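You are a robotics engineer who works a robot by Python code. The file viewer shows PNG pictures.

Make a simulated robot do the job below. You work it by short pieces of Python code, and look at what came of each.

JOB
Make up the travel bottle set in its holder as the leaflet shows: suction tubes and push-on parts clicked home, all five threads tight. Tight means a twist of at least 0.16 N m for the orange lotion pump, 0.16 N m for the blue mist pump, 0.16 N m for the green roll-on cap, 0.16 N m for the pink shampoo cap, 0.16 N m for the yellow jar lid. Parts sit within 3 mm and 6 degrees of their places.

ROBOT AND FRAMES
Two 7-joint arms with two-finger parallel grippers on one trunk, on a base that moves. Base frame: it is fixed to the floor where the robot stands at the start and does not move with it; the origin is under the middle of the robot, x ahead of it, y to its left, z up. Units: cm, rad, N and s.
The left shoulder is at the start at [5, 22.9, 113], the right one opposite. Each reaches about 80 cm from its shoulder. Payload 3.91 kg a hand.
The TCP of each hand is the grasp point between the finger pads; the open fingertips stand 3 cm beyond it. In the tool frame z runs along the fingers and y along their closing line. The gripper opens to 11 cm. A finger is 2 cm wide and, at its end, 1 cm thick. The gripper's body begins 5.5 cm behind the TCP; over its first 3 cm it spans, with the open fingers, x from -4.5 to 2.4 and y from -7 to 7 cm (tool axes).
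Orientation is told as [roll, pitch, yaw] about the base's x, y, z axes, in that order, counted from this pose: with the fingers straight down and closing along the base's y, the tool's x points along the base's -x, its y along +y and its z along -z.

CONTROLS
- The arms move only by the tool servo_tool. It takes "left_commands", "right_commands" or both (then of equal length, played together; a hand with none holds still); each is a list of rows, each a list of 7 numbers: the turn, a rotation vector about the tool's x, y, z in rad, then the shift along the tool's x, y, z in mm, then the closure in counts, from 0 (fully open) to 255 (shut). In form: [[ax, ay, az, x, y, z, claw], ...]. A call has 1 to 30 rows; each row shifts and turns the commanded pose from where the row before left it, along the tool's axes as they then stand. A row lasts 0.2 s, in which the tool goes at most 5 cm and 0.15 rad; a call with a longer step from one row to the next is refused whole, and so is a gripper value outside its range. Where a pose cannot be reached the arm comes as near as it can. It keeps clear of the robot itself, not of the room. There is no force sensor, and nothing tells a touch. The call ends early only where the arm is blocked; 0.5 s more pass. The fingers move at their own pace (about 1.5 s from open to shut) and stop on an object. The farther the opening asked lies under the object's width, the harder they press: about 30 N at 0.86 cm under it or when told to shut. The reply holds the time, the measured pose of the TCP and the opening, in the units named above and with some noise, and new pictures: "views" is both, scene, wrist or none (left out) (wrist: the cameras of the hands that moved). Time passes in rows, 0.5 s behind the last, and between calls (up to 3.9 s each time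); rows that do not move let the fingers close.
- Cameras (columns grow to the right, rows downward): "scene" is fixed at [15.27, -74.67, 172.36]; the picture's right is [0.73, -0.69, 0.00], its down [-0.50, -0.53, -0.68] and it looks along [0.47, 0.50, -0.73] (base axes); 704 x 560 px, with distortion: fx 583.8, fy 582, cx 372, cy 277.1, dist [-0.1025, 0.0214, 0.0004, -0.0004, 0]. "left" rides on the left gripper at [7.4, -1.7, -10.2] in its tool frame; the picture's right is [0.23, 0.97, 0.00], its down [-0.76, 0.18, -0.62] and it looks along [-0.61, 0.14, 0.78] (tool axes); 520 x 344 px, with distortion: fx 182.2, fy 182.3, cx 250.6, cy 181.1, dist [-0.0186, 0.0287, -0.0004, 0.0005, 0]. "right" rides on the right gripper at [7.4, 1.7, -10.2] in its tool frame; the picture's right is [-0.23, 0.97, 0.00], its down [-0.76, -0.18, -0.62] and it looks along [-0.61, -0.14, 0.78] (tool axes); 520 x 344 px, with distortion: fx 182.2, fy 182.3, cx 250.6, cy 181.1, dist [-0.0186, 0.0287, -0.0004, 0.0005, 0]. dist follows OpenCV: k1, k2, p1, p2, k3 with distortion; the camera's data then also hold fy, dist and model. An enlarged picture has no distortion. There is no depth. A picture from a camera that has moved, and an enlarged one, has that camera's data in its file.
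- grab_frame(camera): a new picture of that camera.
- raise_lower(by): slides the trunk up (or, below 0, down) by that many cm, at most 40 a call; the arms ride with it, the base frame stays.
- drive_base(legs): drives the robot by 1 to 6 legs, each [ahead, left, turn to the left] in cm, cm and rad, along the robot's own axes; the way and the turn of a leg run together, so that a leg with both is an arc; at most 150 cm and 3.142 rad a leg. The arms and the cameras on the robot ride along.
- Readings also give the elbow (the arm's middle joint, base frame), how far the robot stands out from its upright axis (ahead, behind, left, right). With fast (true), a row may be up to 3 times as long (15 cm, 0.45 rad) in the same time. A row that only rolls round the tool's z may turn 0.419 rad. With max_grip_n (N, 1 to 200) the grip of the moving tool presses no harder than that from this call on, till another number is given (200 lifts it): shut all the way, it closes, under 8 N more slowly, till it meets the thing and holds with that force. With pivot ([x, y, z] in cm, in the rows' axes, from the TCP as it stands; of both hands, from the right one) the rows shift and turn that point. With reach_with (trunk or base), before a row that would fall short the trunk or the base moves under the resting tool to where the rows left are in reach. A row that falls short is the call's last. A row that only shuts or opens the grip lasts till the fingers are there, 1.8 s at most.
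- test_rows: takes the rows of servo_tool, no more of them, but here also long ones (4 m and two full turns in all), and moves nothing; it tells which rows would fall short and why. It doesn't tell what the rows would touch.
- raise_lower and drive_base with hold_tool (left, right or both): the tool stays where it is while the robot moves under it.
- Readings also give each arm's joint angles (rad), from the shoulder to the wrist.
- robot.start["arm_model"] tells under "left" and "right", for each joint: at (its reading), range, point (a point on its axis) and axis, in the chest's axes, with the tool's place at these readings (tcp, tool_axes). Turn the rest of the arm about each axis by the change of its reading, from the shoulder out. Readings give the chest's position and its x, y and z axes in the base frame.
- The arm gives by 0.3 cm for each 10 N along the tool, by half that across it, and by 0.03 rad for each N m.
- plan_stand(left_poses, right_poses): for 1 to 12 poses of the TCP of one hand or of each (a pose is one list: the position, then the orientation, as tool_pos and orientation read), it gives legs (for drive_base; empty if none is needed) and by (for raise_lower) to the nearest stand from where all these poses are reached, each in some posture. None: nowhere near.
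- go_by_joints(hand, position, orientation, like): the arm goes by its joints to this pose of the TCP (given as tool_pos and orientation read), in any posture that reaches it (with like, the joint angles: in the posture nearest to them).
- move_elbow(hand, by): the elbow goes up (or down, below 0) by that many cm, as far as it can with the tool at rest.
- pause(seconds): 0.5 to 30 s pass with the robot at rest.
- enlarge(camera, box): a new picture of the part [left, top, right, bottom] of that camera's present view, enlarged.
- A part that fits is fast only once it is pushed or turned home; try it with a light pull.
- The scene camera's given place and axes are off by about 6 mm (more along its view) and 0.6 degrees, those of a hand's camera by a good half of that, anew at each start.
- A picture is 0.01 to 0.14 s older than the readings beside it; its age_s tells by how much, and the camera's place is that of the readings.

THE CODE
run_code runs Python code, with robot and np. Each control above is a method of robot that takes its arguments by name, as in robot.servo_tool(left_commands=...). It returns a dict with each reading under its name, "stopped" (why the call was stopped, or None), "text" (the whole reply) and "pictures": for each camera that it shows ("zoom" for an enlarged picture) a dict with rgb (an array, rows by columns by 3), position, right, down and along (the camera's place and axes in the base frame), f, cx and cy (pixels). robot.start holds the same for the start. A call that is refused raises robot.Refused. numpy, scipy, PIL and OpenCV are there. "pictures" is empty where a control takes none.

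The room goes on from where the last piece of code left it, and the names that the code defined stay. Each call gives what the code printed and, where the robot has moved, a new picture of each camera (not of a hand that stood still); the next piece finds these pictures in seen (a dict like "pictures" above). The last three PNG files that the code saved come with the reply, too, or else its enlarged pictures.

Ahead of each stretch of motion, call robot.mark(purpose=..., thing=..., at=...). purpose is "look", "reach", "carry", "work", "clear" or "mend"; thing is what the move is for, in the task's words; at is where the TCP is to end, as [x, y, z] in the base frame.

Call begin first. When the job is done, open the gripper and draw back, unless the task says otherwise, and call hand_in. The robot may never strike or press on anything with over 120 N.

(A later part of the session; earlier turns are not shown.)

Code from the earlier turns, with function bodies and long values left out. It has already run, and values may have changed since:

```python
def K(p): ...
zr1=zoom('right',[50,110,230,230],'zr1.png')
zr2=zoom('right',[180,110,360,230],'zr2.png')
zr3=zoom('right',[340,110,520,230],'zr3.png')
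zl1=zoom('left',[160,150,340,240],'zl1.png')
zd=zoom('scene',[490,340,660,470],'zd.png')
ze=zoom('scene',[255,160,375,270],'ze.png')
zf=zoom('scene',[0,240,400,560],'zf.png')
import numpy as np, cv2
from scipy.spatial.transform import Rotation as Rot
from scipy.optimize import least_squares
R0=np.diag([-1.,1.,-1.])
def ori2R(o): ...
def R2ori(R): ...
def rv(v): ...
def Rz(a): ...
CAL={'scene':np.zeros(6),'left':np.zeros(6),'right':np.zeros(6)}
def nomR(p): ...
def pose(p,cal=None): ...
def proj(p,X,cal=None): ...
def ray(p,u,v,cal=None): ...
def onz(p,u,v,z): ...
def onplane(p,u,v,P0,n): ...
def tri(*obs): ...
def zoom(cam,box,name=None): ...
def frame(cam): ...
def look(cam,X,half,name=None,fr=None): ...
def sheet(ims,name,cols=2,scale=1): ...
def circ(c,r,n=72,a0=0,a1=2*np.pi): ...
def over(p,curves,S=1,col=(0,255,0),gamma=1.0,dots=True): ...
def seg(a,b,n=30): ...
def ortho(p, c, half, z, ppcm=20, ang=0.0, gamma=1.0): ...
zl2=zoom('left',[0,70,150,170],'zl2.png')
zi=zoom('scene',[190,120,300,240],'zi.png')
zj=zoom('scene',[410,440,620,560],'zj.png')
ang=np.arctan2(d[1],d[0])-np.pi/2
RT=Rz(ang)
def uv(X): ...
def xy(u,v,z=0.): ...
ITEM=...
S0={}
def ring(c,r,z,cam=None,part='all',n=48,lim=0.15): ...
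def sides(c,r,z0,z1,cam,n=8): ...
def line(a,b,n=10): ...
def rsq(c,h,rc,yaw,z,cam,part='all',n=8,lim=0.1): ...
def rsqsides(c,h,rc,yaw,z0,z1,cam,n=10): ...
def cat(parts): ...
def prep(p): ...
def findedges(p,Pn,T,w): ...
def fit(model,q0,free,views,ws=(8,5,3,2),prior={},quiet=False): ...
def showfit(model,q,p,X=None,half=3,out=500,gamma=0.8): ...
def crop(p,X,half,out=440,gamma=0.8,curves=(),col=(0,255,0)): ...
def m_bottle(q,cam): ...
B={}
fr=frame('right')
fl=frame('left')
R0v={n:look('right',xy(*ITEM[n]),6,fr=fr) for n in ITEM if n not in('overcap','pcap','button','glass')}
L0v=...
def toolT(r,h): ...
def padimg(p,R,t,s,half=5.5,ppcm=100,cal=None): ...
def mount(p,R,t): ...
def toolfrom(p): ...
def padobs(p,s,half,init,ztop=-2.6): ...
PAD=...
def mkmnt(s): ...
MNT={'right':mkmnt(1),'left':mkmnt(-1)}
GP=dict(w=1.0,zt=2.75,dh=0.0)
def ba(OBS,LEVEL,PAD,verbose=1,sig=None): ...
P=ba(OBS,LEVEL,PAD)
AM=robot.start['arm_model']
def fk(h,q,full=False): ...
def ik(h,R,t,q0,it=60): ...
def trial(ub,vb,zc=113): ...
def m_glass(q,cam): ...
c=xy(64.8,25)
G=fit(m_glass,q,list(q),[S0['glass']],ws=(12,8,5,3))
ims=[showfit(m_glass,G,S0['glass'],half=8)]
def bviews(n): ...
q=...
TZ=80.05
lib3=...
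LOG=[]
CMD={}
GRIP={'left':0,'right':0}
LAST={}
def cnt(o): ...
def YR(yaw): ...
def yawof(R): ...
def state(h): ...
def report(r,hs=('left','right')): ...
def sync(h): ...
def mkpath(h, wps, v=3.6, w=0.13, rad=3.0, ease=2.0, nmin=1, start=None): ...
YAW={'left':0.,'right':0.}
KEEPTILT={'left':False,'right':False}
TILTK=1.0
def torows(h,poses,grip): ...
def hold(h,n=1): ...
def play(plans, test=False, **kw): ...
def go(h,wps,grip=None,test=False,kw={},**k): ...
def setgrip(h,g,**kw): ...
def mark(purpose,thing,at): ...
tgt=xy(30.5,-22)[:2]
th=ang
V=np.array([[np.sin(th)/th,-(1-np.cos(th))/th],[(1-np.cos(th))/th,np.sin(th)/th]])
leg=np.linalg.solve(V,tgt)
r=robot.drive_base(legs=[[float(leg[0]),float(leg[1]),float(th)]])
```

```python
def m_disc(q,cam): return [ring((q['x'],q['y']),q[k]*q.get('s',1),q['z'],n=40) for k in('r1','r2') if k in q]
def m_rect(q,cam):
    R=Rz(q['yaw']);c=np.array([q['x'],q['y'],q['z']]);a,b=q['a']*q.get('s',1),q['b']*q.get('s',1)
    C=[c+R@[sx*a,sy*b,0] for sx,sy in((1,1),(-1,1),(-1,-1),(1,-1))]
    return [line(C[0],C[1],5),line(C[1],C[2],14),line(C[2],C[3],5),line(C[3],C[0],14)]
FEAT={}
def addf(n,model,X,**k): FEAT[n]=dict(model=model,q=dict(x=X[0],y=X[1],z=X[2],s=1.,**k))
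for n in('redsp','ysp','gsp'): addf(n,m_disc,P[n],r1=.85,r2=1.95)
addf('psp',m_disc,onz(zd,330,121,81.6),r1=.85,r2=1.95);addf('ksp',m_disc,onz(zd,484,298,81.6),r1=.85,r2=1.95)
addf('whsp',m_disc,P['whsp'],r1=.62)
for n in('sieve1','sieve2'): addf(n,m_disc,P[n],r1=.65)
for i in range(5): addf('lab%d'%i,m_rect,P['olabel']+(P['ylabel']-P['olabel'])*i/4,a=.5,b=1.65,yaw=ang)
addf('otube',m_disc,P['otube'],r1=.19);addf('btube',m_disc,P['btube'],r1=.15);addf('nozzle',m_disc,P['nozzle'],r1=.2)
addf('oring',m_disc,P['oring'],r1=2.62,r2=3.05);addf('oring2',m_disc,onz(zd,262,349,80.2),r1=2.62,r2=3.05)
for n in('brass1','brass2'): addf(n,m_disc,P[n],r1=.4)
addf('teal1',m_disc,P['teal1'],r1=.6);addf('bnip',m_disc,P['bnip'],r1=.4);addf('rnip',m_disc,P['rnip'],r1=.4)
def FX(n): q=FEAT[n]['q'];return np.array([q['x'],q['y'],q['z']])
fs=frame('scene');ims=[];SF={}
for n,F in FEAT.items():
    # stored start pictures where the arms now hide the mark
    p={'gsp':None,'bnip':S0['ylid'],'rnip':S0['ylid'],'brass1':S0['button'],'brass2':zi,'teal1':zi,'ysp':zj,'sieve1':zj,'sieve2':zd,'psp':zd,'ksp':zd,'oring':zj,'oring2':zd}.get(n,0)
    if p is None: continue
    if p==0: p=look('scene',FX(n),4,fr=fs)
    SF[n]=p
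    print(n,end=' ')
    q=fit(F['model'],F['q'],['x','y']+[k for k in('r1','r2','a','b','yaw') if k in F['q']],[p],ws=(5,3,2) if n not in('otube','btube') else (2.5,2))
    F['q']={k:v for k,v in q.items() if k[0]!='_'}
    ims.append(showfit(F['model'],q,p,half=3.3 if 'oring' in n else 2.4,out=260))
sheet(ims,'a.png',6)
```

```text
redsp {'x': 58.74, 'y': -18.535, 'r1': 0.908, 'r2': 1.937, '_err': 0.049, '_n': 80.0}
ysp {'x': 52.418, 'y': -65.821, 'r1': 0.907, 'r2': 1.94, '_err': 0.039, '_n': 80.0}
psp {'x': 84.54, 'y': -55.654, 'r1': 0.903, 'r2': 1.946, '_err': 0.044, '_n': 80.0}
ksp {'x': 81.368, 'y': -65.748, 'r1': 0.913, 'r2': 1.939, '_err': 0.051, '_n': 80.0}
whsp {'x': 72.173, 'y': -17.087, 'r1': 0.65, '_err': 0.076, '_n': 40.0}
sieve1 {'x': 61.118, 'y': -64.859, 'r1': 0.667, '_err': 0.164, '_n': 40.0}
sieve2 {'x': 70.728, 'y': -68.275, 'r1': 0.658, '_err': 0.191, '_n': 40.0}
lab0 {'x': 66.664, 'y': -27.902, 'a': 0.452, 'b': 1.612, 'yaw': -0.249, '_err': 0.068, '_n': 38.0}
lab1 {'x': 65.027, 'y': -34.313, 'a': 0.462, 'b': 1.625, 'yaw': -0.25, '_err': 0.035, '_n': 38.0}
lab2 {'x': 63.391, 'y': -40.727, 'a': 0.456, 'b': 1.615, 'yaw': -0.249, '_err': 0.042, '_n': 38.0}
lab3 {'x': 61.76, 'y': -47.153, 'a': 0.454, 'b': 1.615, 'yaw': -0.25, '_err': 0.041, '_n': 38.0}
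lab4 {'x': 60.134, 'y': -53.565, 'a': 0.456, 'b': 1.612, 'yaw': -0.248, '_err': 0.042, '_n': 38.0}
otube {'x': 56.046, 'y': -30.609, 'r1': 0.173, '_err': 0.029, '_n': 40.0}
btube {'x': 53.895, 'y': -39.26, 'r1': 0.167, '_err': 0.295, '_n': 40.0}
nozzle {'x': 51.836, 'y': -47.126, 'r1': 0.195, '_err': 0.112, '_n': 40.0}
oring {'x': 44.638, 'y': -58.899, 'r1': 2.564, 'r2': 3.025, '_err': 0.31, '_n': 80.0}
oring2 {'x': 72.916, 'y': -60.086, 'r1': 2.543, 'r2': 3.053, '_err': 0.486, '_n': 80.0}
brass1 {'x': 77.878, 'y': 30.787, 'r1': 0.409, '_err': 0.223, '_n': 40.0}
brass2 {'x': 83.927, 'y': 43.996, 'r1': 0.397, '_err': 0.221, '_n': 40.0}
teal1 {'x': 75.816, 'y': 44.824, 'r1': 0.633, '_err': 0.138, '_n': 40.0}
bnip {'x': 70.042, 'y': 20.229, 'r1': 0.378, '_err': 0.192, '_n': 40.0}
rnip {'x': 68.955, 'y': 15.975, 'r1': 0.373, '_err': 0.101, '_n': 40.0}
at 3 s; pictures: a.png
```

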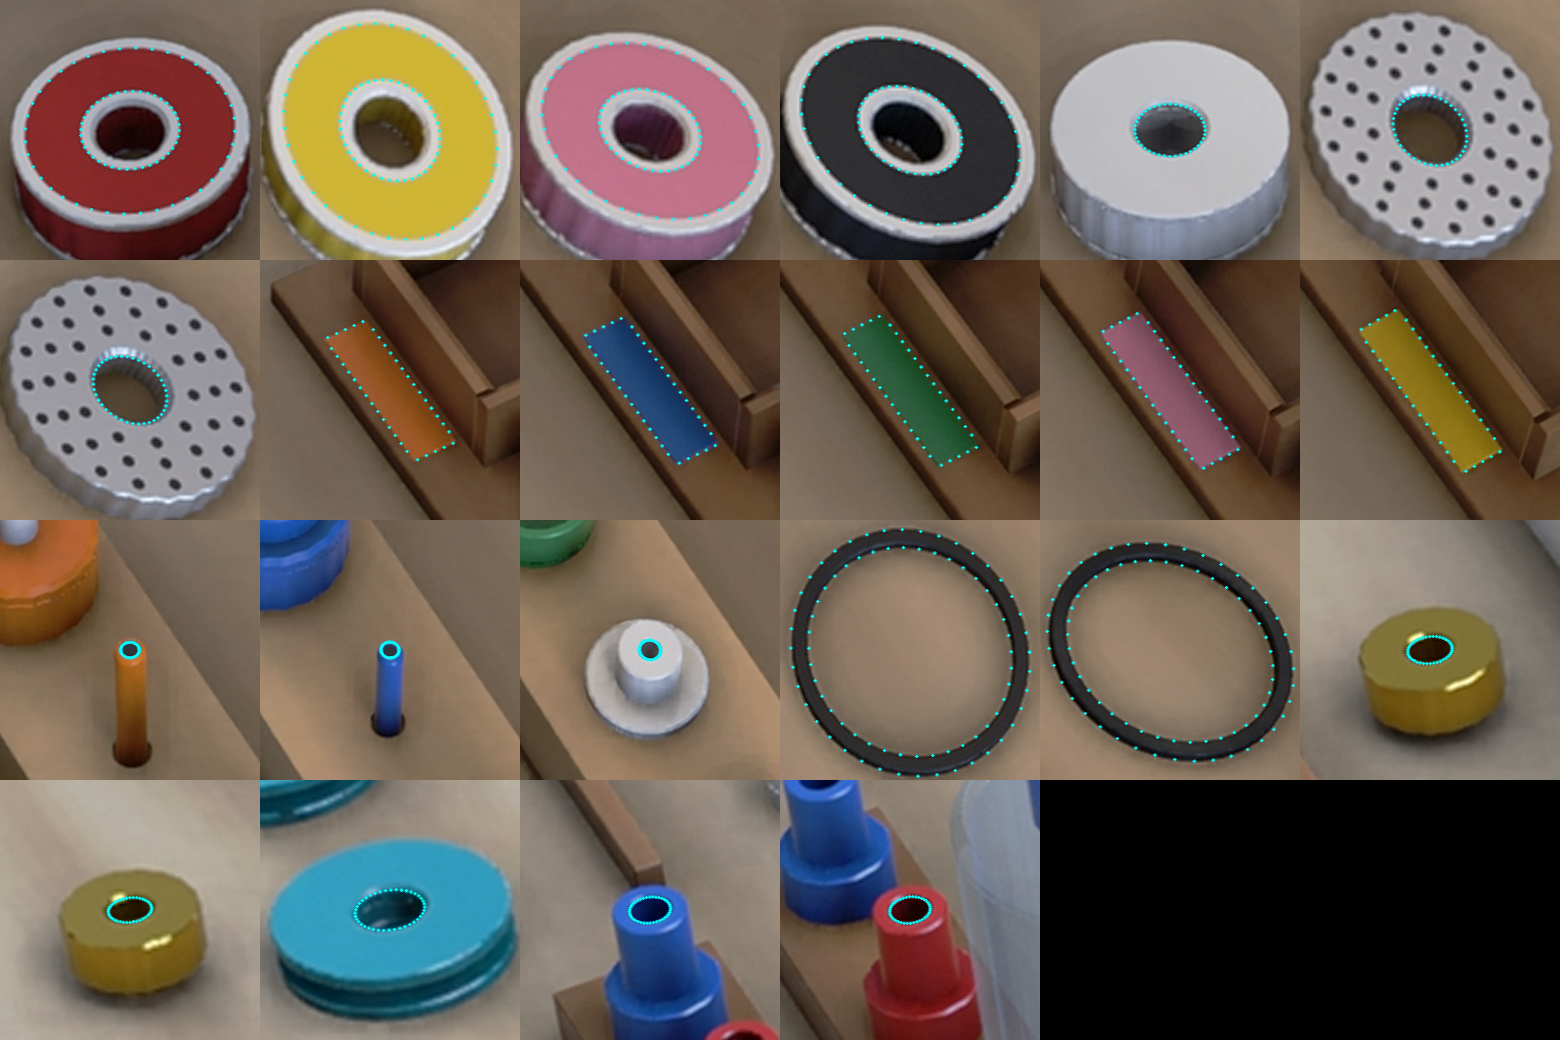

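```python
lib4=r'''
STOP={}
def skey(p): return (p['cam'],)+tuple(np.round(np.r_[p['position'],p['along'],p['right']],4))
_NC={}
def nom(p):
    if '_k' not in p: p['_k']=skey(p)
    k=p['_k']
    if k not in _NC:
        R=nomR(p);_NC[k]=(R,p['position'].copy(),None if p['cam']=='scene' else toolfrom(p)[1])
    return _NC[k]
def pose(p,cal=None):
    R,t,tcp=nom(p);c=(CAL if cal is None else cal)[p['cam']]
    d=(STOP if cal is None else cal).get(p['_k'])
    if d is not None:
        D=rv(d[3:]);R=D@R;t=tcp+d[:3]+D@(t-tcp)
    return R@rv(c[3:]), t+R@c[:3]
def tool(p):
    nom(p);R,t=toolfrom(p);d=STOP.get(p['_k'])
    return (R,t) if d is None else (rv(d[3:])@R,t+d[:3])
def hidden(p,X,opening,held=None):
    R,t=tool(p);c=pose(p)[1];X=np.atleast_2d(X)
    s=np.linspace(0,1,160)[None,:,None];Q=((c+s*(X[:,None]-c))-t)@R;x,y,z=Q[...,0],np.abs(Q[...,1]),Q[...,2]
    body=(x<2.7)&(x>-4.6)&(y<7.4)&(z<-5.2)
    carr=(np.abs(x)<1.6)&(y>opening/2-.2)&(y<opening/2+2.4)&(z<-3.3)
    fing=(np.abs(x)<1.2)&(y>opening/2-.15)&(y<opening/2+np.where(z>.4,1.2,1.9))&(z<2.95)
    hid=body|carr|fing
    if held is not None: hid|=(np.hypot(x,y)<held[0])&(z>held[1])&(z<held[2])
    return hid.any(1)
FOBS={}
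def addobs(n,p,q):
    q={k:v for k,v in p.items() if k not in('rgb','_lab','show')},*proj(p,[q['x'],q['y'],q['z']])[0]
    sg={'lab':.25,'red':.2,'ysp':.2,'psp':.2,'ksp':.2,'gsp':.2,'otu':.4,'btu':.5,'noz':.4}.get(n[:3],.7)
    FOBS.setdefault(n,[]);FOBS[n]=[o for o in FOBS[n] if o[0]['_k']!=p['_k']]+[(*q,sg)]
def survey(h,opening=None,held=None,names=None,skip=(),stored=None,w0=.22,show='s.png',maxerr=.45):
    f_=stored[0] if stored else frame(h);R,t=pose(f_);ims=[];got=[]
    if opening is None: opening=LAST['r'][h+'_opening']
    for n in names or FEAT:
        if n in skip or FEAT[n].get('gone'): continue
        F=FEAT[n];X=FX(n);Pn=cat(F['model'](F['q'],t))[0]
        if ((Pn-t)@R[:,2]).min()<3: continue
        if abs((t-X)[2])/np.linalg.norm(t-X)<.45: continue
        def inside(p):
            u=proj(p,Pn);H,W=p['rgb'].shape[:2];Y=(Pn-t)@R
            return ((u[:,0]>4)&(u[:,0]<W-5)&(u[:,1]>4)&(u[:,1]<H-5)).mean()>.9 and np.abs(Y[:,:2]/Y[:,2:]).max()<1.6
        if not inside(f_) or hidden(f_,Pn,opening,held).mean()>.08: continue
        rad=np.linalg.norm(Pn-X,axis=1).max()
        if stored:
            c=[p for p in stored[1:] if inside(p)]
            if not c: continue
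            p=max(c,key=lambda p:p['f'])
        else: p=look(h,X,rad*1.5+.6,fr=f_)
        k=p['f']/((X-t)@R[:,2]);w=max(min(w0,rad*.9)*k,2.5)
        q=fit(F['model'],F['q'],['x','y'],[p],ws=(w,max(w/2,2),2),quiet=True)
        q=fit(F['model'],q,['x','y','s'],[p],ws=(2,),quiet=True)
        good=q['_err']<maxerr and abs(q['s']-1)<(.04 if rad>1 else .2) and q['_n']>.7*len(Pn)
        if good: addobs(n,p,q);got.append(n)
        if show:
            im=showfit(F['model'],q,p,half=rad*1.3+.3,out=200);cv2.putText(im,f"{n} {q['_err']:.2f}{'' if good else ' X'}",(2,14),0,.5,(255,255,255) if good else (255,0,0),1);ims.append(im)
    if show and ims: sheet(ims,show,7)
    print(h,'marks:',got);return f_
NOISE=np.array([.05]*3+[.0015]*3)
LEV=[('redsp',n) for n in('ysp','gsp','psp','ksp')]+[('lab0','lab%d'%i) for i in(1,2,3,4)]+[('sieve1','sieve2'),('brass1','brass2'),('bnip','rnip'),('oring','oring2')]
def solve(verbose=True):
    from scipy.sparse import lil_matrix
    names=[n for n in FOBS if len(FOBS[n])>=2];cams=['scene','left','right']
    stops=sorted({o[0]['_k'] for n in names for o in FOBS[n] if o[0]['cam']!='scene'},key=lambda k:list(_NC).index(k))
    views={};
    for n in names:
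        for o in FOBS[n]: views.setdefault(o[0]['_k'],[o[0],[],[],[]]);v=views[o[0]['_k']];p=o[0];v[1].append(names.index(n));v[2].append([(o[1]-p['cx'])/p['f'],(o[2]-p['cy'])/p['f']]);v[3].append(p['f']/o[3])
    for v in views.values(): v[2]=np.array(v[2]);v[3]=np.array(v[3])[:,None]
    x0=np.concatenate([CAL[c] for c in cams]+[[GP['w'],GP['zt'],GP['dh']]]+[STOP.get(k,np.zeros(6)) for k in stops]+[FX(n) for n in names]);n0=21+6*len(stops)
    pri=np.concatenate([[.5,.5,.8,.008,.008,.008],[.25]*3+[.005]*3,[.25]*3+[.005]*3])
    lev=[(names.index(a),names.index(b)) for a,b in LEV if a in names and b in names]
    def f(x):
        cal={c:x[6*i:6*i+6] for i,c in enumerate(cams)};w,zt,dh=x[18:21];Pp=x[n0:].reshape(-1,3)
        for i,k in enumerate(stops): cal[k]=x[21+6*i:27+6*i]
        r=[x[:18]/pri,[dh/.04,(w-1)/.05],(x[21:n0].reshape(-1,6)/NOISE).ravel(),[(Pp[a,2]-Pp[b,2])/.005 for a,b in lev]]
        for p,ii,m,wt in views.values():
            R,t=pose(p,cal);Y=(Pp[ii]-t)@R;r.append(((Y[:,:2]/Y[:,2:]-m)*wt).ravel())
        for (p,s,half,u,v,k) in PAD:
            Rm,tm=MNT[p['cam']];c=cal[p['cam']];d=Rm@rv(c[3:])@[(u-p['cx'])/p['f'],(v-p['cy'])/p['f'],1];c=tm+Rm@c[:3]
            X=c+d*(s*(half+dh)-c[1])/d[1];r.append([{'a':(X[0]+w)/.025,'b':(X[0]-w)/.025,'c':(X[2]-zt)/.04}[k]])
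        return np.concatenate(r)
    s=least_squares(f,x0,loss='soft_l1',x_scale='jac',max_nfev=25)
    for i,c in enumerate(cams): CAL[c]=s.x[6*i:6*i+6]
    GP.update(zip(GP,s.x[18:21]))
    for i,k in enumerate(stops): STOP[k]=s.x[21+6*i:27+6*i]
    for n,X in zip(names,s.x[n0:].reshape(-1,3)): FEAT[n]['q'].update(x=X[0],y=X[1],z=X[2])
    C=np.sqrt(np.diag(np.linalg.inv(s.jac.T@s.jac)))
    with np.printoptions(precision=4):
        print('rms',np.sqrt(np.mean(s.fun**2)).round(2),{k:round(float(v),3) for k,v in GP.items()})
        for i,c in enumerate(cams): print(c,CAL[c],'sd',C[6*i:6*i+6])
        for k in stops[-4:] if not verbose else stops: print(k[0],np.array(k[1:4]),len(views[k][1]),STOP[k])
    for n in names:
        e=[(proj(o[0],FX(n))[0]-o[1:3]) for o in FOBS[n]];m=[np.linalg.norm(a) for a in e]
        if verbose or max(m)>1.5: print(n,uv(FX(n)).round(2),np.round(m,1).tolist())
'''
open('lib4.py','w').write(lib4);exec(lib4)
for n,p in SF.items(): nom(p);addobs(n,p,FEAT[n]['q'])
FEAT['gsp']['q'].update(r1=.908,r2=1.94)
survey('right',11,stored=[fr,zr1,zr2,zr3]+list(R0v.values()),show='a.png')
survey('left',11,stored=[fl,zl1,zl2]+list(L0v.values()),show=None)
fr1=survey('right',show='b.png');fl1=survey('left',show='c.png')
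solve()
```

```text
right marks: ['redsp', 'ysp', 'gsp', 'sieve1', 'lab0', 'lab1', 'nozzle', 'oring', 'teal1']
left marks: ['redsp', 'lab0', 'lab1']
right marks: ['ysp', 'psp', 'ksp', 'whsp', 'sieve1', 'sieve2', 'lab0', 'lab1', 'lab2', 'lab3', 'lab4', 'nozzle', 'oring2']
left marks: ['redsp', 'whsp', 'sieve2', 'lab0', 'lab1', 'lab2', 'lab3', 'lab4', 'otube', 'brass1', 'bnip', 'rnip']
rms 0.51 {'w': 0.981, 'zt': 2.706, 'dh': -0.005}
scene [ 0.6553  0.1588 -0.2355 -0.0014 -0.0083  0.0061] sd [0.1295 0.1751 0.198  0.001  0.0013 0.001 ]
left [ 0.0836 -0.0109 -0.2167  0.0006 -0.0041 -0.0009] sd [0.0252 0.1286 0.1614 0.0017 0.0015 0.0012]
right [ 0.127  -0.0429  0.1193 -0.0019  0.0021 -0.0008] sd [0.0232 0.128  0.1604 0.0014 0.0014 0.0011]
right [ 32.33 -10.65 120.65] 8 [ 0.0056 -0.0131  0.008   0.0007  0.0001 -0.0002]
left [ 30.66  15.33 120.  ] 3 [-0.0016  0.01    0.0031 -0.0017  0.0004  0.0018]
right [ 52.76 -47.08 120.65] 13 [-0.005   0.0148  0.016  -0.0017  0.0002  0.0003]
left [ 57.5  -21.44 120.1 ] 12 [ 0.019  -0.0066 -0.0339 -0.0006 -0.0004 -0.0009]
redsp [61.59 -3.48 81.6 ] [0.0, 0.1, 0.0, 0.0]
ysp [ 67.14 -50.86  81.6 ] [0.2, 0.1, 0.1]
psp [ 95.66 -33.09  81.6 ] [0.1, 0.1]
ksp [ 95.08 -43.64  81.6 ] [0.0, 0.1]
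whsp [74.25  1.28 81.52] [0.1, 0.1, 0.1]
sieve1 [ 75.37 -47.73  80.76] [0.2, 0.9, 0.4]
sieve2 [ 85.51 -48.67  80.76] [0.1, 0.3, 0.2]
lab0 [ 71.57 -10.6   80.62] [0.1, 0.7, 0.5, 0.2, 0.2]
lab1 [ 71.57 -17.22  80.61] [0.1, 0.4, 0.4, 0.3, 0.1]
lab2 [ 71.56 -23.83  80.62] [0.1, 0.1, 0.2]
lab3 [ 71.57 -30.46  80.62] [0.1, 0.3, 0.1]
lab4 [ 71.57 -37.08  80.62] [0.1, 0.0, 0.1]
otube [ 62.   -15.82  86.09] [0.0, 0.0]
nozzle [ 62.   -32.86  84.07] [0.1, 0.1, 0.1]
oring [ 57.92 -46.05  80.14] [0.1, 0.4]
oring2 [ 85.57 -40.23  80.14] [0.3, 0.3]
brass1 [67.91 49.03 81.42] [0.1, 0.1]
teal1 [62.53 62.57 80.84] [0.0, 0.0]
bnip [63.   37.08 84.14] [0.3, 0.2]
rnip [63.01 32.66 84.14] [0.2, 0.1]
at 3 s; pictures: a.png, b.png, c.png
```

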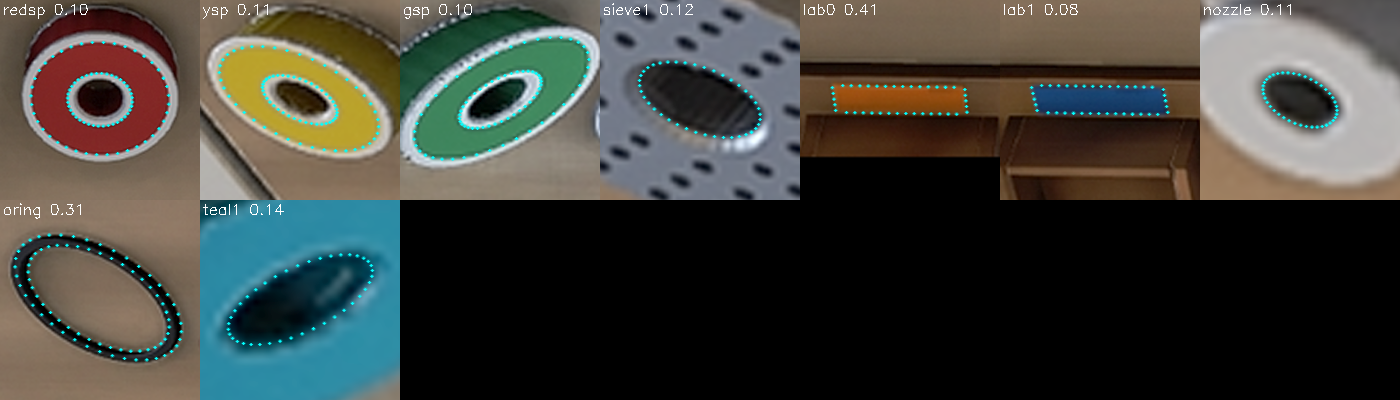

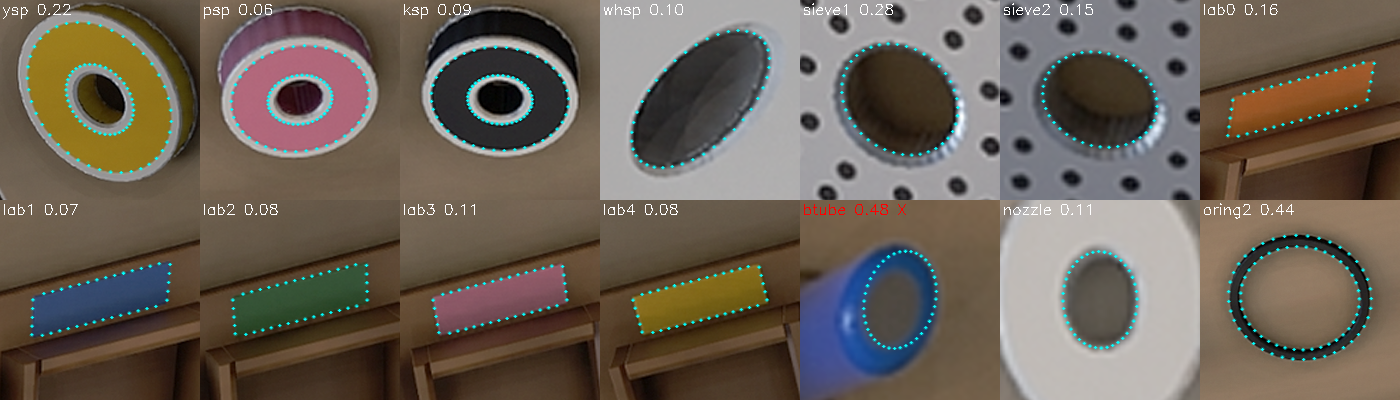

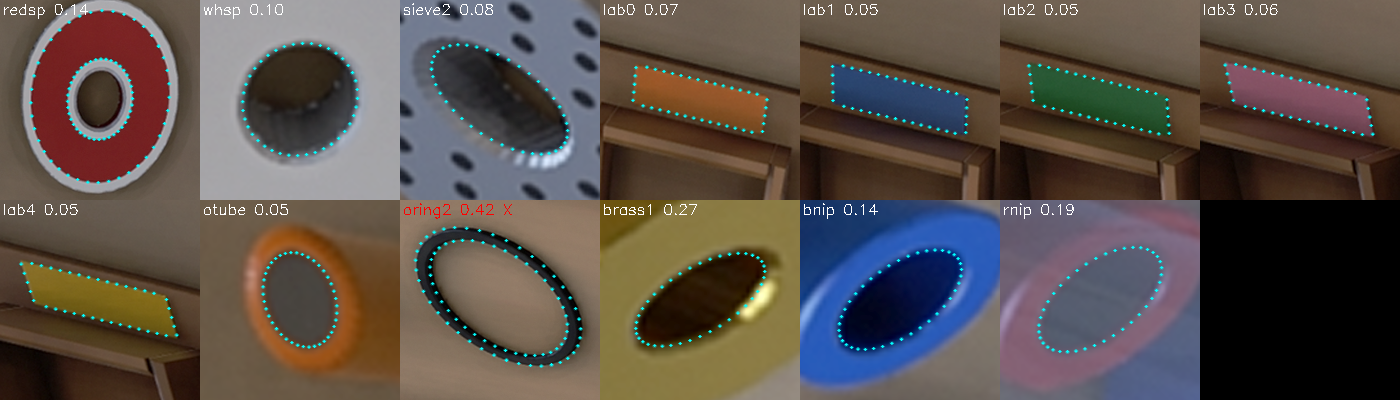

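```python
FEAT['btube']['q'].update(r1=.13)
q=fit(m_disc,FEAT['btube']['q'],['x','y','r1'],[SF['btube']],ws=(1.5,1.5));addobs('btube',SF['btube'],q);FEAT['btube']['q']={k:v for k,v in q.items() if k[0]!='_'}
survey('right',names=['btube'],show=None);survey('left',names=['btube'],show=None)
R1v={n:look('right',xy(*ITEM[n]),4.5,fr=fr1) for n in ['pk0','pk1','pk2','pk3','pk4','overcap','pcap','bpump','btube','housing','nozzle','ball']}
L1v={n:look('left',xy(*ITEM[n]),4.5 if 'bottle' not in n else 6.5,fr=fl1) for n in ['pk0','pk1','pk2','pk3','pk4','overcap','pcap','opump','otube','bpump','btube','bbottle','obottle','head','button','ylid']}
c=xy(*ITEM['pk3'])
CR=[crop(p,c,4,750) for p in(R1v['pk3'],L1v['pk3'],S0['pk3'],)]+[crop(L1v['pk0'],xy(*ITEM['pk0']),4,750)]
sheet([k['show'] for k in CR],'a.png',2)
sheet([crop(L1v[n],xy(*ITEM[n]),h_,400)['show'] for n,h_ in[('head',3),('button',1.8),('opump',3),('bpump',3)]]+[crop(R1v[n],xy(*ITEM[n]),h_,400)['show'] for n,h_ in[('housing',2),('nozzle',2),('ball',2),('bpump',3)]],'b.png',4)
```

```text
{'x': 53.951, 'y': -39.303, 'r1': 0.165, '_err': 0.283, '_n': 26.0}
right marks: ['btube']
left marks: []
at 3 s; pictures: a.png, b.png
```

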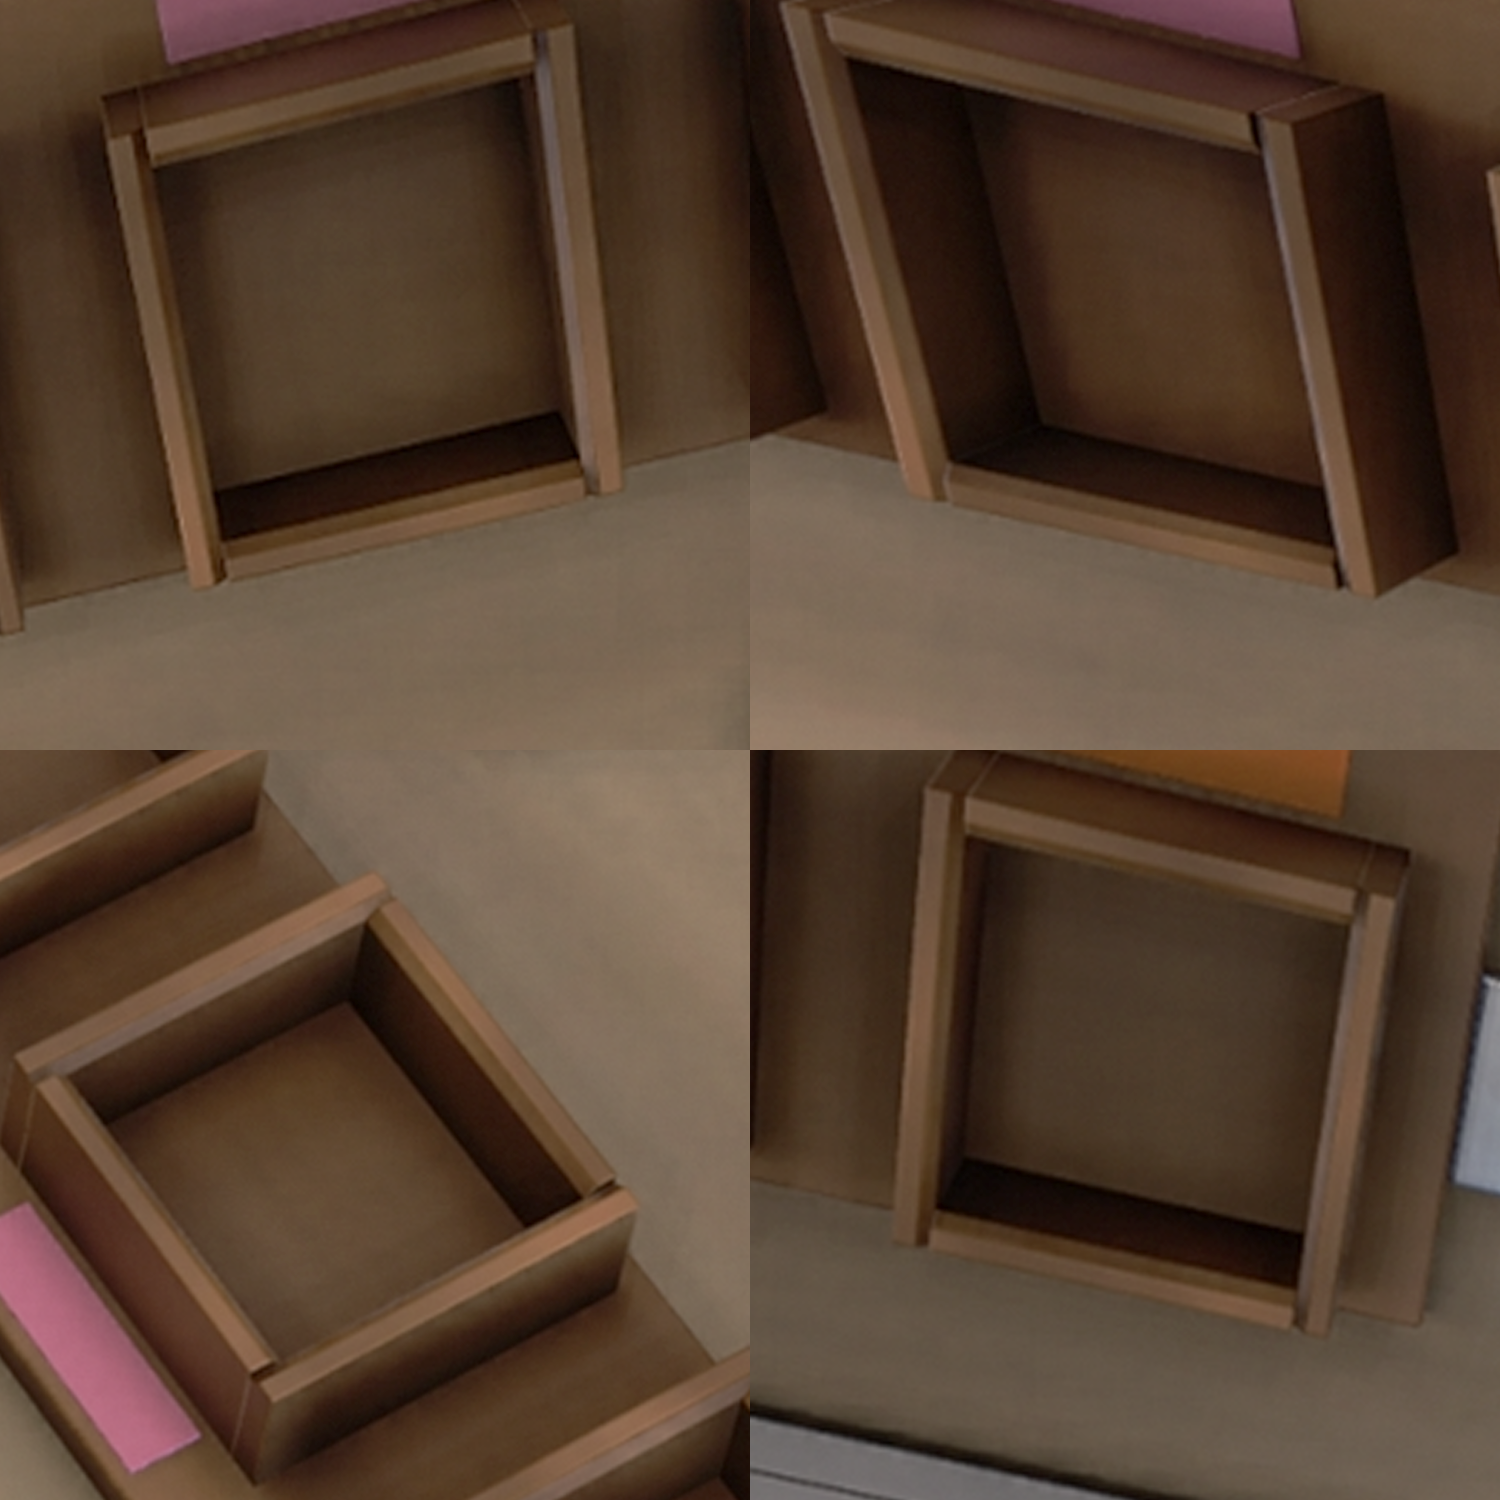

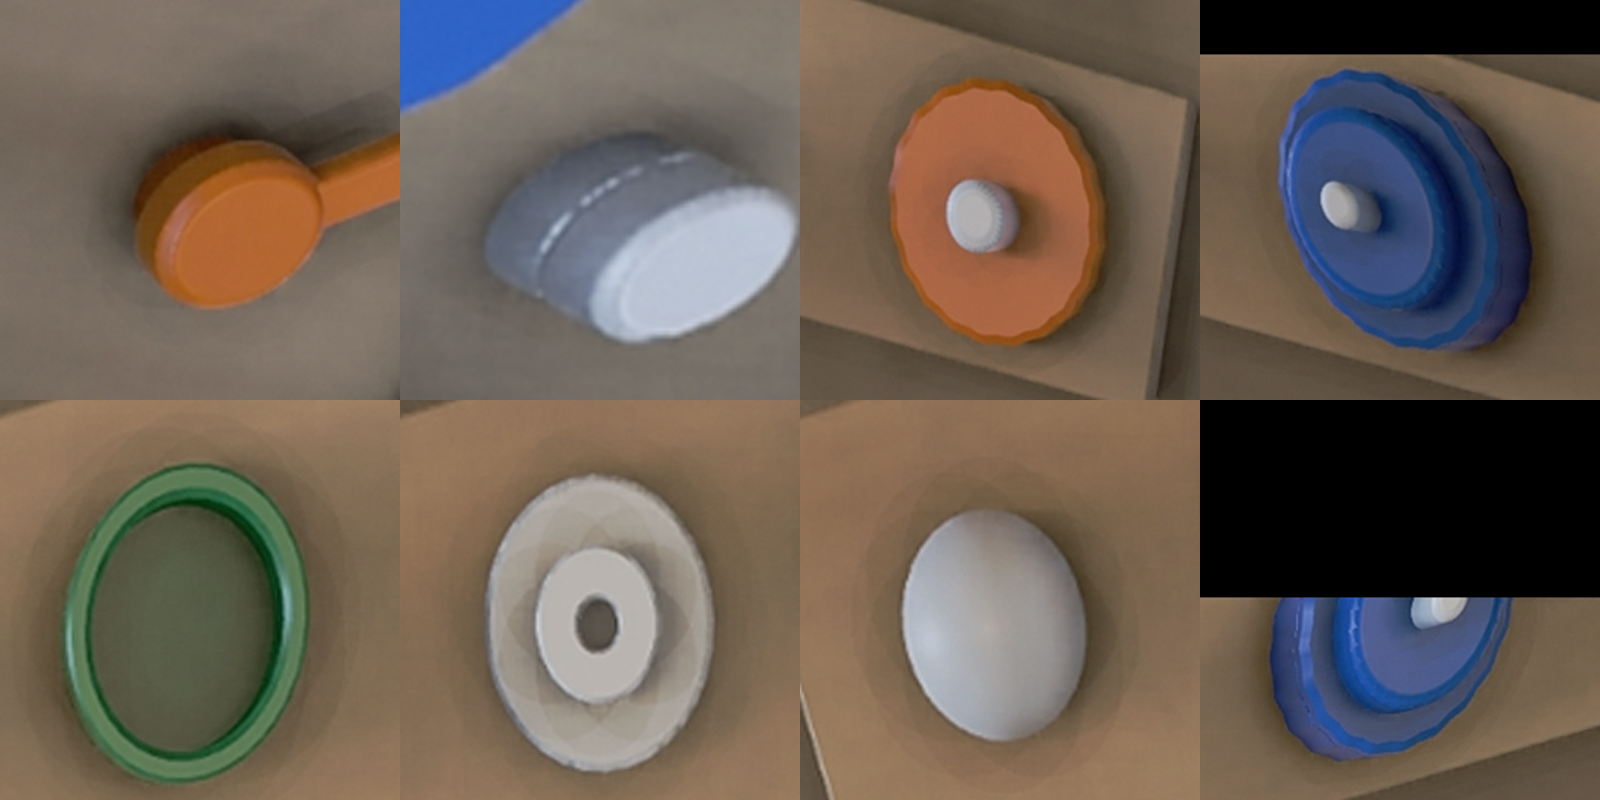

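```python
np.set_printoptions(precision=2,suppress=True,linewidth=170)
def T(*o): X,e=tri(*o);return uv(X),e.max().round(3)
a,b,c,d=CR
print('outer top near-right',T((a,109,139),(b,783-750,5),(c,271,1402-750)))
print('outer top near-left',T((a,573,26),(b,1293-750,123),(c,14,1055-750)))
print('outer top far-left',T((a,622,490),(b,1378-750,597),(c,375,872-750)))
print('outer top far-right',T((a,191,588),(b,911-750,495),(c,637,1207-750)))
print('floor far-left',T((a,560,411),(c,349,1002-750)))
print('floor far-right',uv(onz(b,1043-750,426,80.6)),'floor near-right',uv(onz(b,965-750,90,80.6)))
print('outer bottom',uv(onz(a,102,95,80.6)),uv(onz(b,1383-750,96,80.6)),uv(onz(b,1457-750,551,80.6)),uv(onz(c,255,1483-750,80.6)))
print('pk0 floor',uv(onz(d,966-750,1157-750,80.6)))
TZ=80.0
def m_cyl(q,cam):
    c=(q['x'],q['y']);z0=q['z0'];b=q.get('b',.1)
    return [ring(c,q['r']-q.get('b0',.0),z0+q.get('b0',.0),cam,'near',lim=.35),sides(c,q['r'],z0+.25,z0+q['H']-b-.1,cam),ring(c,q['r'],z0+q['H']-b,cam,'far',lim=.35),ring(c,q['r']-b,z0+q['H'],cam,'near',lim=.3)]
PT={};ims=[]
def cylfit(n,V,r,H,z0,free=('x','y','r','H'),c=None,b=.1,model=m_cyl,half=3,ws=(14,9,5,3),**k):
    c=xy(*ITEM[n]) if c is None else c
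    PT[n]=q=fit(model,dict(x=c[0],y=c[1],r=r,H=H,z0=z0,b=b,**k),list(free),V,ws=ws);print('   ',n,uv([q['x'],q['y'],q['z0']]))
    for p in V[:2]: ims.append(showfit(model,q,p,half=half,out=300))
cylfit('ylid',[S0['ylid'],L0v['ylid'],R0v['ylid']],2.1,2.75,TZ,c=xy(56.2,34.75))
cylfit('gcap',[S0['gcap'],R0v['gcap'],L0v['gcap']],1.55,3.8,TZ,b=.4,c=xy(53.9,-1.0))
cylfit('overcap',[S0['overcap'],R1v['overcap'],L1v['overcap']],1.43,3.0,TZ,c=xy(84.2,-30.8))
cylfit('pcap',[S0['pcap'],R1v['pcap']],1.55,3.0,TZ,c=xy(93.9,-50.1))
cylfit('button',[S0['button'],L1v['button']],.73,1.35,TZ,c=xy(68.4,43.4),half=1.6)
cylfit('opump',[S0['opump'],R0v['opump'],L1v['opump']],1.55,1.7,82.5,c=xy(62,-11.3),free=('x','y','r','H','z0'))
cylfit('housing',[S0['housing'],R0v['housing'],R1v['housing']],1.2,1.2,82.5,c=xy(62,-28.65),free=('x','y','r','H','z0'),b=.03,half=2)
sheet(ims,'a.png',5)
```

```text
outer top near-right (array([ 72.17, -32.8 ,  82.36]), np.float64(0.015))
outer top near-left (array([ 72.18, -28.08,  82.35]), np.float64(0.03))
outer top far-left (array([ 76.9 , -28.1 ,  82.32]), np.float64(0.015))
outer top far-right (array([ 76.88, -32.82,  82.35]), np.float64(0.013))
floor far-left (array([ 76.56, -28.47,  80.48]), np.float64(0.002))
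floor far-right [ 76.5  -32.39  80.6 ] floor near-right [ 73.12 -32.38  80.6 ]
outer bottom [ 72.16 -32.79  80.6 ] [ 72.19 -28.09  80.6 ] [ 76.87 -28.1   80.6 ] [ 72.2  -32.79  80.6 ]
pk0 floor [ 76.48 -12.53  80.6 ]
{'x': 62.924, 'y': 19.748, 'r': 2.025, 'H': 2.846, '_err': 0.392, '_n': 213.0}
    ylid [56.09 34.69 80.  ]
{'x': 51.924, 'y': -14.187, 'r': 1.543, 'H': 3.901, '_err': 0.218, '_n': 211.0}
    gcap [53.82 -0.91 80.  ]
{'x': 73.913, 'y': -50.716, 'r': 1.418, 'H': 2.98, '_err': 0.214, '_n': 216.0}
    overcap [ 84.16 -30.87  80.  ]
{'x': 78.445, 'y': -71.873, 'r': 1.605, 'H': 2.738, '_err': 0.521, '_n': 143.0}
    pcap [ 93.78 -50.25  80.  ]
{'x': 77.175, 'y': 25.613, 'r': 0.832, 'H': 1.061, '_err': 0.562, '_n': 140.0}
    button [68.45 43.9  80.  ]
{'x': 57.281, 'y': -26.316, 'r': 1.555, 'H': 1.405, 'z0': 82.855, '_err': 0.544, '_n': 206.0}
    opump [ 62.01 -11.34  82.86]
{'x': 52.928, 'y': -43.287, 'r': 1.16, 'H': 1.245, 'z0': 82.798, '_err': 0.447, '_n': 208.0}
    housing [ 61.99 -28.86  82.8 ]
at 3 s; pictures: a.png
```

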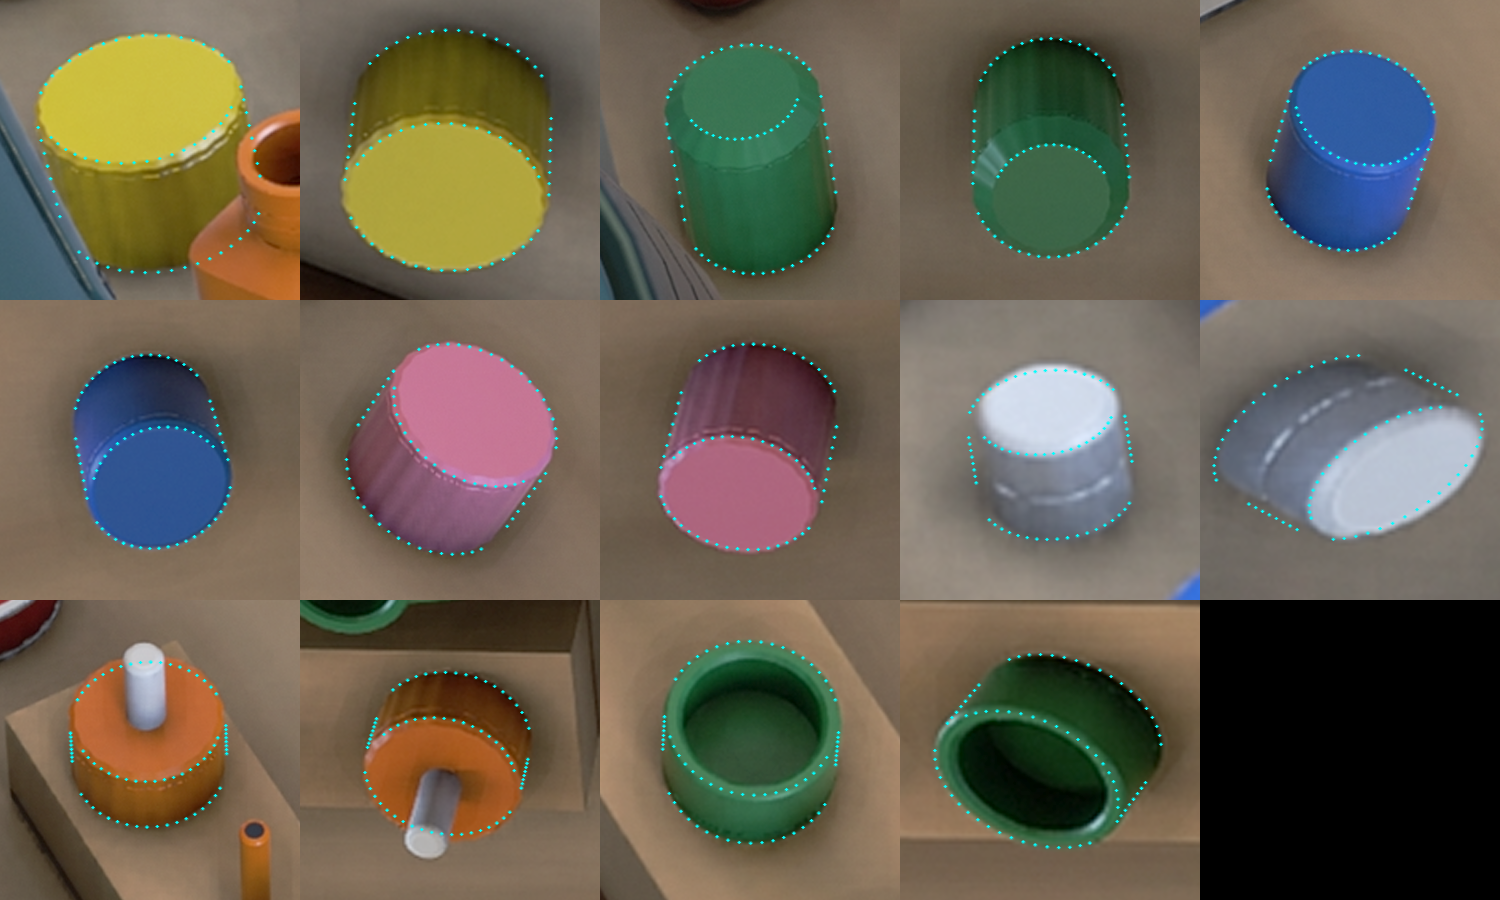

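```python
def bviews(n): return [S0[n]]+([R0v[n]] if n in('gbottle','pbottle','yjar') else [])+([L0v[n]] if n in('obottle','yjar') else [])+([L1v[n]] if n in('obottle','bbottle') else [])
ims=[]
for n in B:
    q={k:v for k,v in B[n].items() if k[0]!='_'};V=bviews(n)
    B[n]=fit(m_bottle,q,['x','y','yaw','hb','H','ri','ro','z0','h'],V,ws=(8,6,4,3,2))
    print(n,uv([B[n]['x'],B[n]['y'],0]),B[n]['yaw']-ang)
    ims.append(showfit(m_bottle,B[n],V[-1],half=7))
sheet(ims,'a.png',3)
PK=[xy(74.53,uv(FX('lab%d'%i))[1],80.6) for i in range(5)]
print([uv(p) for p in PK])
def BX(n,z): return np.array([B[n]['x'],B[n]['y'],z])
sync('left');sync('right')
for h in CMD: CMD[h]=(YR(yawof(CMD[h][0])),CMD[h][1]);YAW[h]=yawof(CMD[h][0])
gy=B['gbottle']['yaw']-ang;oy=B['obottle']['yaw']-ang
play({'right':(mkpath('right',[(BX('gbottle',93),gy),(BX('gbottle',85.9),gy)]),cnt(6.2)),'left':(mkpath('left',[(BX('obottle',97),oy),(BX('obottle',88),oy)]),cnt(6.2))},test=True)
go('right',[(BX('pbottle',95),-.04),(BX('pbottle',87.4),-.04)],test=True)
go('right',[(xy(55.2,-23.3,95),0),(xy(55.2,-23.3,83.3),0)],test=True)
```

```text
{'x': 60.977, 'y': 9.851, 'z0': 80.107, 'H': 8.875, 'h': 1.9, 'yaw': 0.294, 'hb': 6.931, 'ri': 0.89, 'ro': 1.25, '_err': 0.278, '_n': 453.0}
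obottle [56.65 24.62  0.  ] 0.5436426244994207
{'x': 50.889, 'y': -25.243, 'z0': 80.031, 'H': 6.903, 'h': 1.901, 'yaw': -0.147, 'hb': 4.969, 'ri': 0.891, 'ro': 1.246, '_err': 0.185, '_n': 304.0}
gbottle [ 55.55 -11.88   0.  ] 0.10270884560893401
{'x': 45.148, 'y': -45.839, 'z0': 80.043, 'H': 8.493, 'h': 1.904, 'yaw': -0.294, 'hb': 6.555, 'ri': 0.896, 'ro': 1.237, '_err': 0.194, '_n': 305.0}
pbottle [ 55.08 -33.26   0.  ] -0.043769448804901634
{'x': 65.178, 'y': 29.124, 'z0': 80.19, 'H': 5.093, 'h': 1.878, 'yaw': 0.493, 'hb': 2.951, 'ri': 1.391, 'ro': 1.753, '_err': 0.417, '_n': 416.0}
yjar [55.96 44.33  0.  ] 0.7432049457698263
{'x': 75.468, 'y': -5.917, 'z0': 80.061, 'H': 8.091, 'h': 1.9, 'yaw': -0.81, 'hb': 6.145, 'ri': 0.893, 'ro': 1.246, '_err': 0.22, '_n': 287.0}
bbottle [74.59 12.92  0.  ] -0.5601306439265821
[array([ 74.53, -10.6 ,  80.6 ]), array([ 74.53, -17.22,  80.6 ]), array([ 74.53, -23.83,  80.6 ]), array([ 74.53, -30.46,  80.6 ]), array([ 74.53, -37.08,  80.6 ])]
14 rows: every row is in reach
11 rows: every row is in reach
12 rows: every row is in reach
at 3 s; pictures: scene, a.png
```

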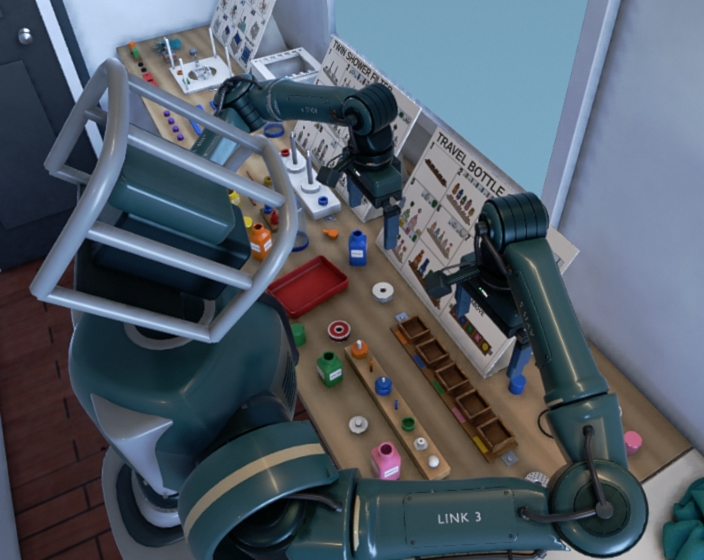

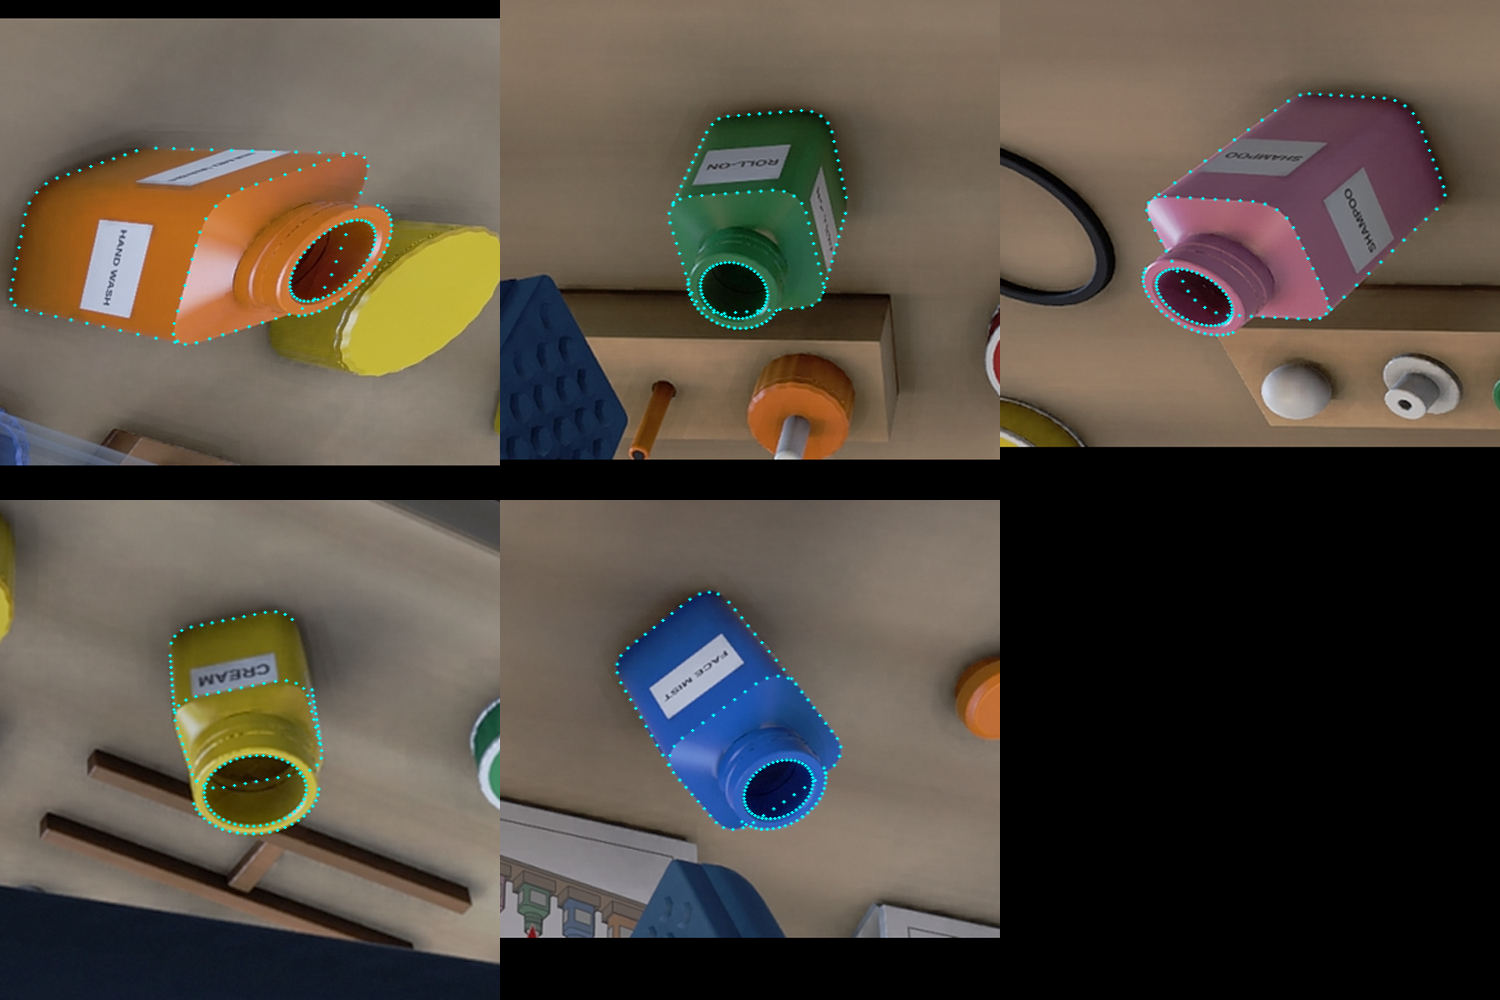

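```python
mark('reach','green roll-on bottle and orange lotion bottle',BX('gbottle',85.9))
r=play({'right':(mkpath('right',[(BX('gbottle',91.5),gy)]),cnt(6.0)),'left':(mkpath('left',[(BX('obottle',97),oy)]),cnt(6.0))})
fr2=survey('right',show='a.png');fl2=survey('left',show='b.png')
solve(False)
for h,f_ in(('right',fr2),('left',fl2)):
    R,t=tool(f_);print(h,uv(t),uv(t-CMD[h][1]),RT.T@Rot.from_matrix(R@CMD[h][0].T).as_rotvec()*1000)
```

```text
t 5.8 stopped None chest [24.06, -28.76, 112.75]
right: uvz [ 55.77 -11.84  91.47] yaw 0.1029 tilt [-0.0004, -0.0034] open 5.95 read-cam [-0.19  0.05  0.1 ] cam-cmd [ 0.22  0.04 -0.03] rot [-0.0034, 0.0004, 0.0002]
   q [1.58, -0.094, -1.651, 1.901, -1.587, 1.492, -1.25] elbow [ 66. -40. 113.]
left: uvz [56.66 24.65 96.95] yaw 0.5438 tilt [0.0071, 0.0007] open 5.97 read-cam [-0.14 -0.01 -0.02] cam-cmd [ 0.01  0.03 -0.05] rot [0.0007, -0.0071, 0.0002]
   q [1.663, 1.901, -1.529, 2.182, -1.522, 1.688, -2.313] elbow [ 27.  31. 112.]
right marks: ['otube']
left marks: ['gsp', 'bnip', 'rnip']
rms 0.52 {'w': 0.982, 'zt': 2.72, 'dh': 0.001}
scene [ 0.6548  0.1652 -0.169  -0.0012 -0.0085  0.0062] sd [0.1235 0.1717 0.203  0.0009 0.0011 0.0009]
left [ 0.0832 -0.0138 -0.2203  0.0008 -0.0041 -0.0013] sd [0.0244 0.1286 0.1609 0.0017 0.0015 0.0012]
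right [ 0.1262 -0.0492  0.1162 -0.0017  0.0021 -0.0006] sd [0.0225 0.1278 0.1599 0.0014 0.0014 0.0011]
right [ 52.76 -47.08 120.65] 14 [-0.0075  0.0362  0.0218 -0.0017  0.0001  0.0004]
left [ 57.5  -21.44 120.1 ] 12 [ 0.0221  0.0041 -0.0264 -0.0002 -0.0003 -0.0014]
right [ 44.06 -22.43 101.67] 1 [-0.1168 -0.0154 -0.0344  0.0001  0.0004 -0.0003]
left [ 54.34   6.08 107.11] 3 [ 0.0148 -0.0062  0.0002 -0.0009 -0.0002  0.0006]
right [ 55.66 -11.89  91.44] [ 0.11 -0.01 -0.06] [-3.4   0.77 -0.08]
left [56.67 24.64 96.95] [ 0.02  0.02 -0.05] [-0.08 -7.48  0.77]
at 6 s; pictures: scene, right, left, a.png, b.png
```

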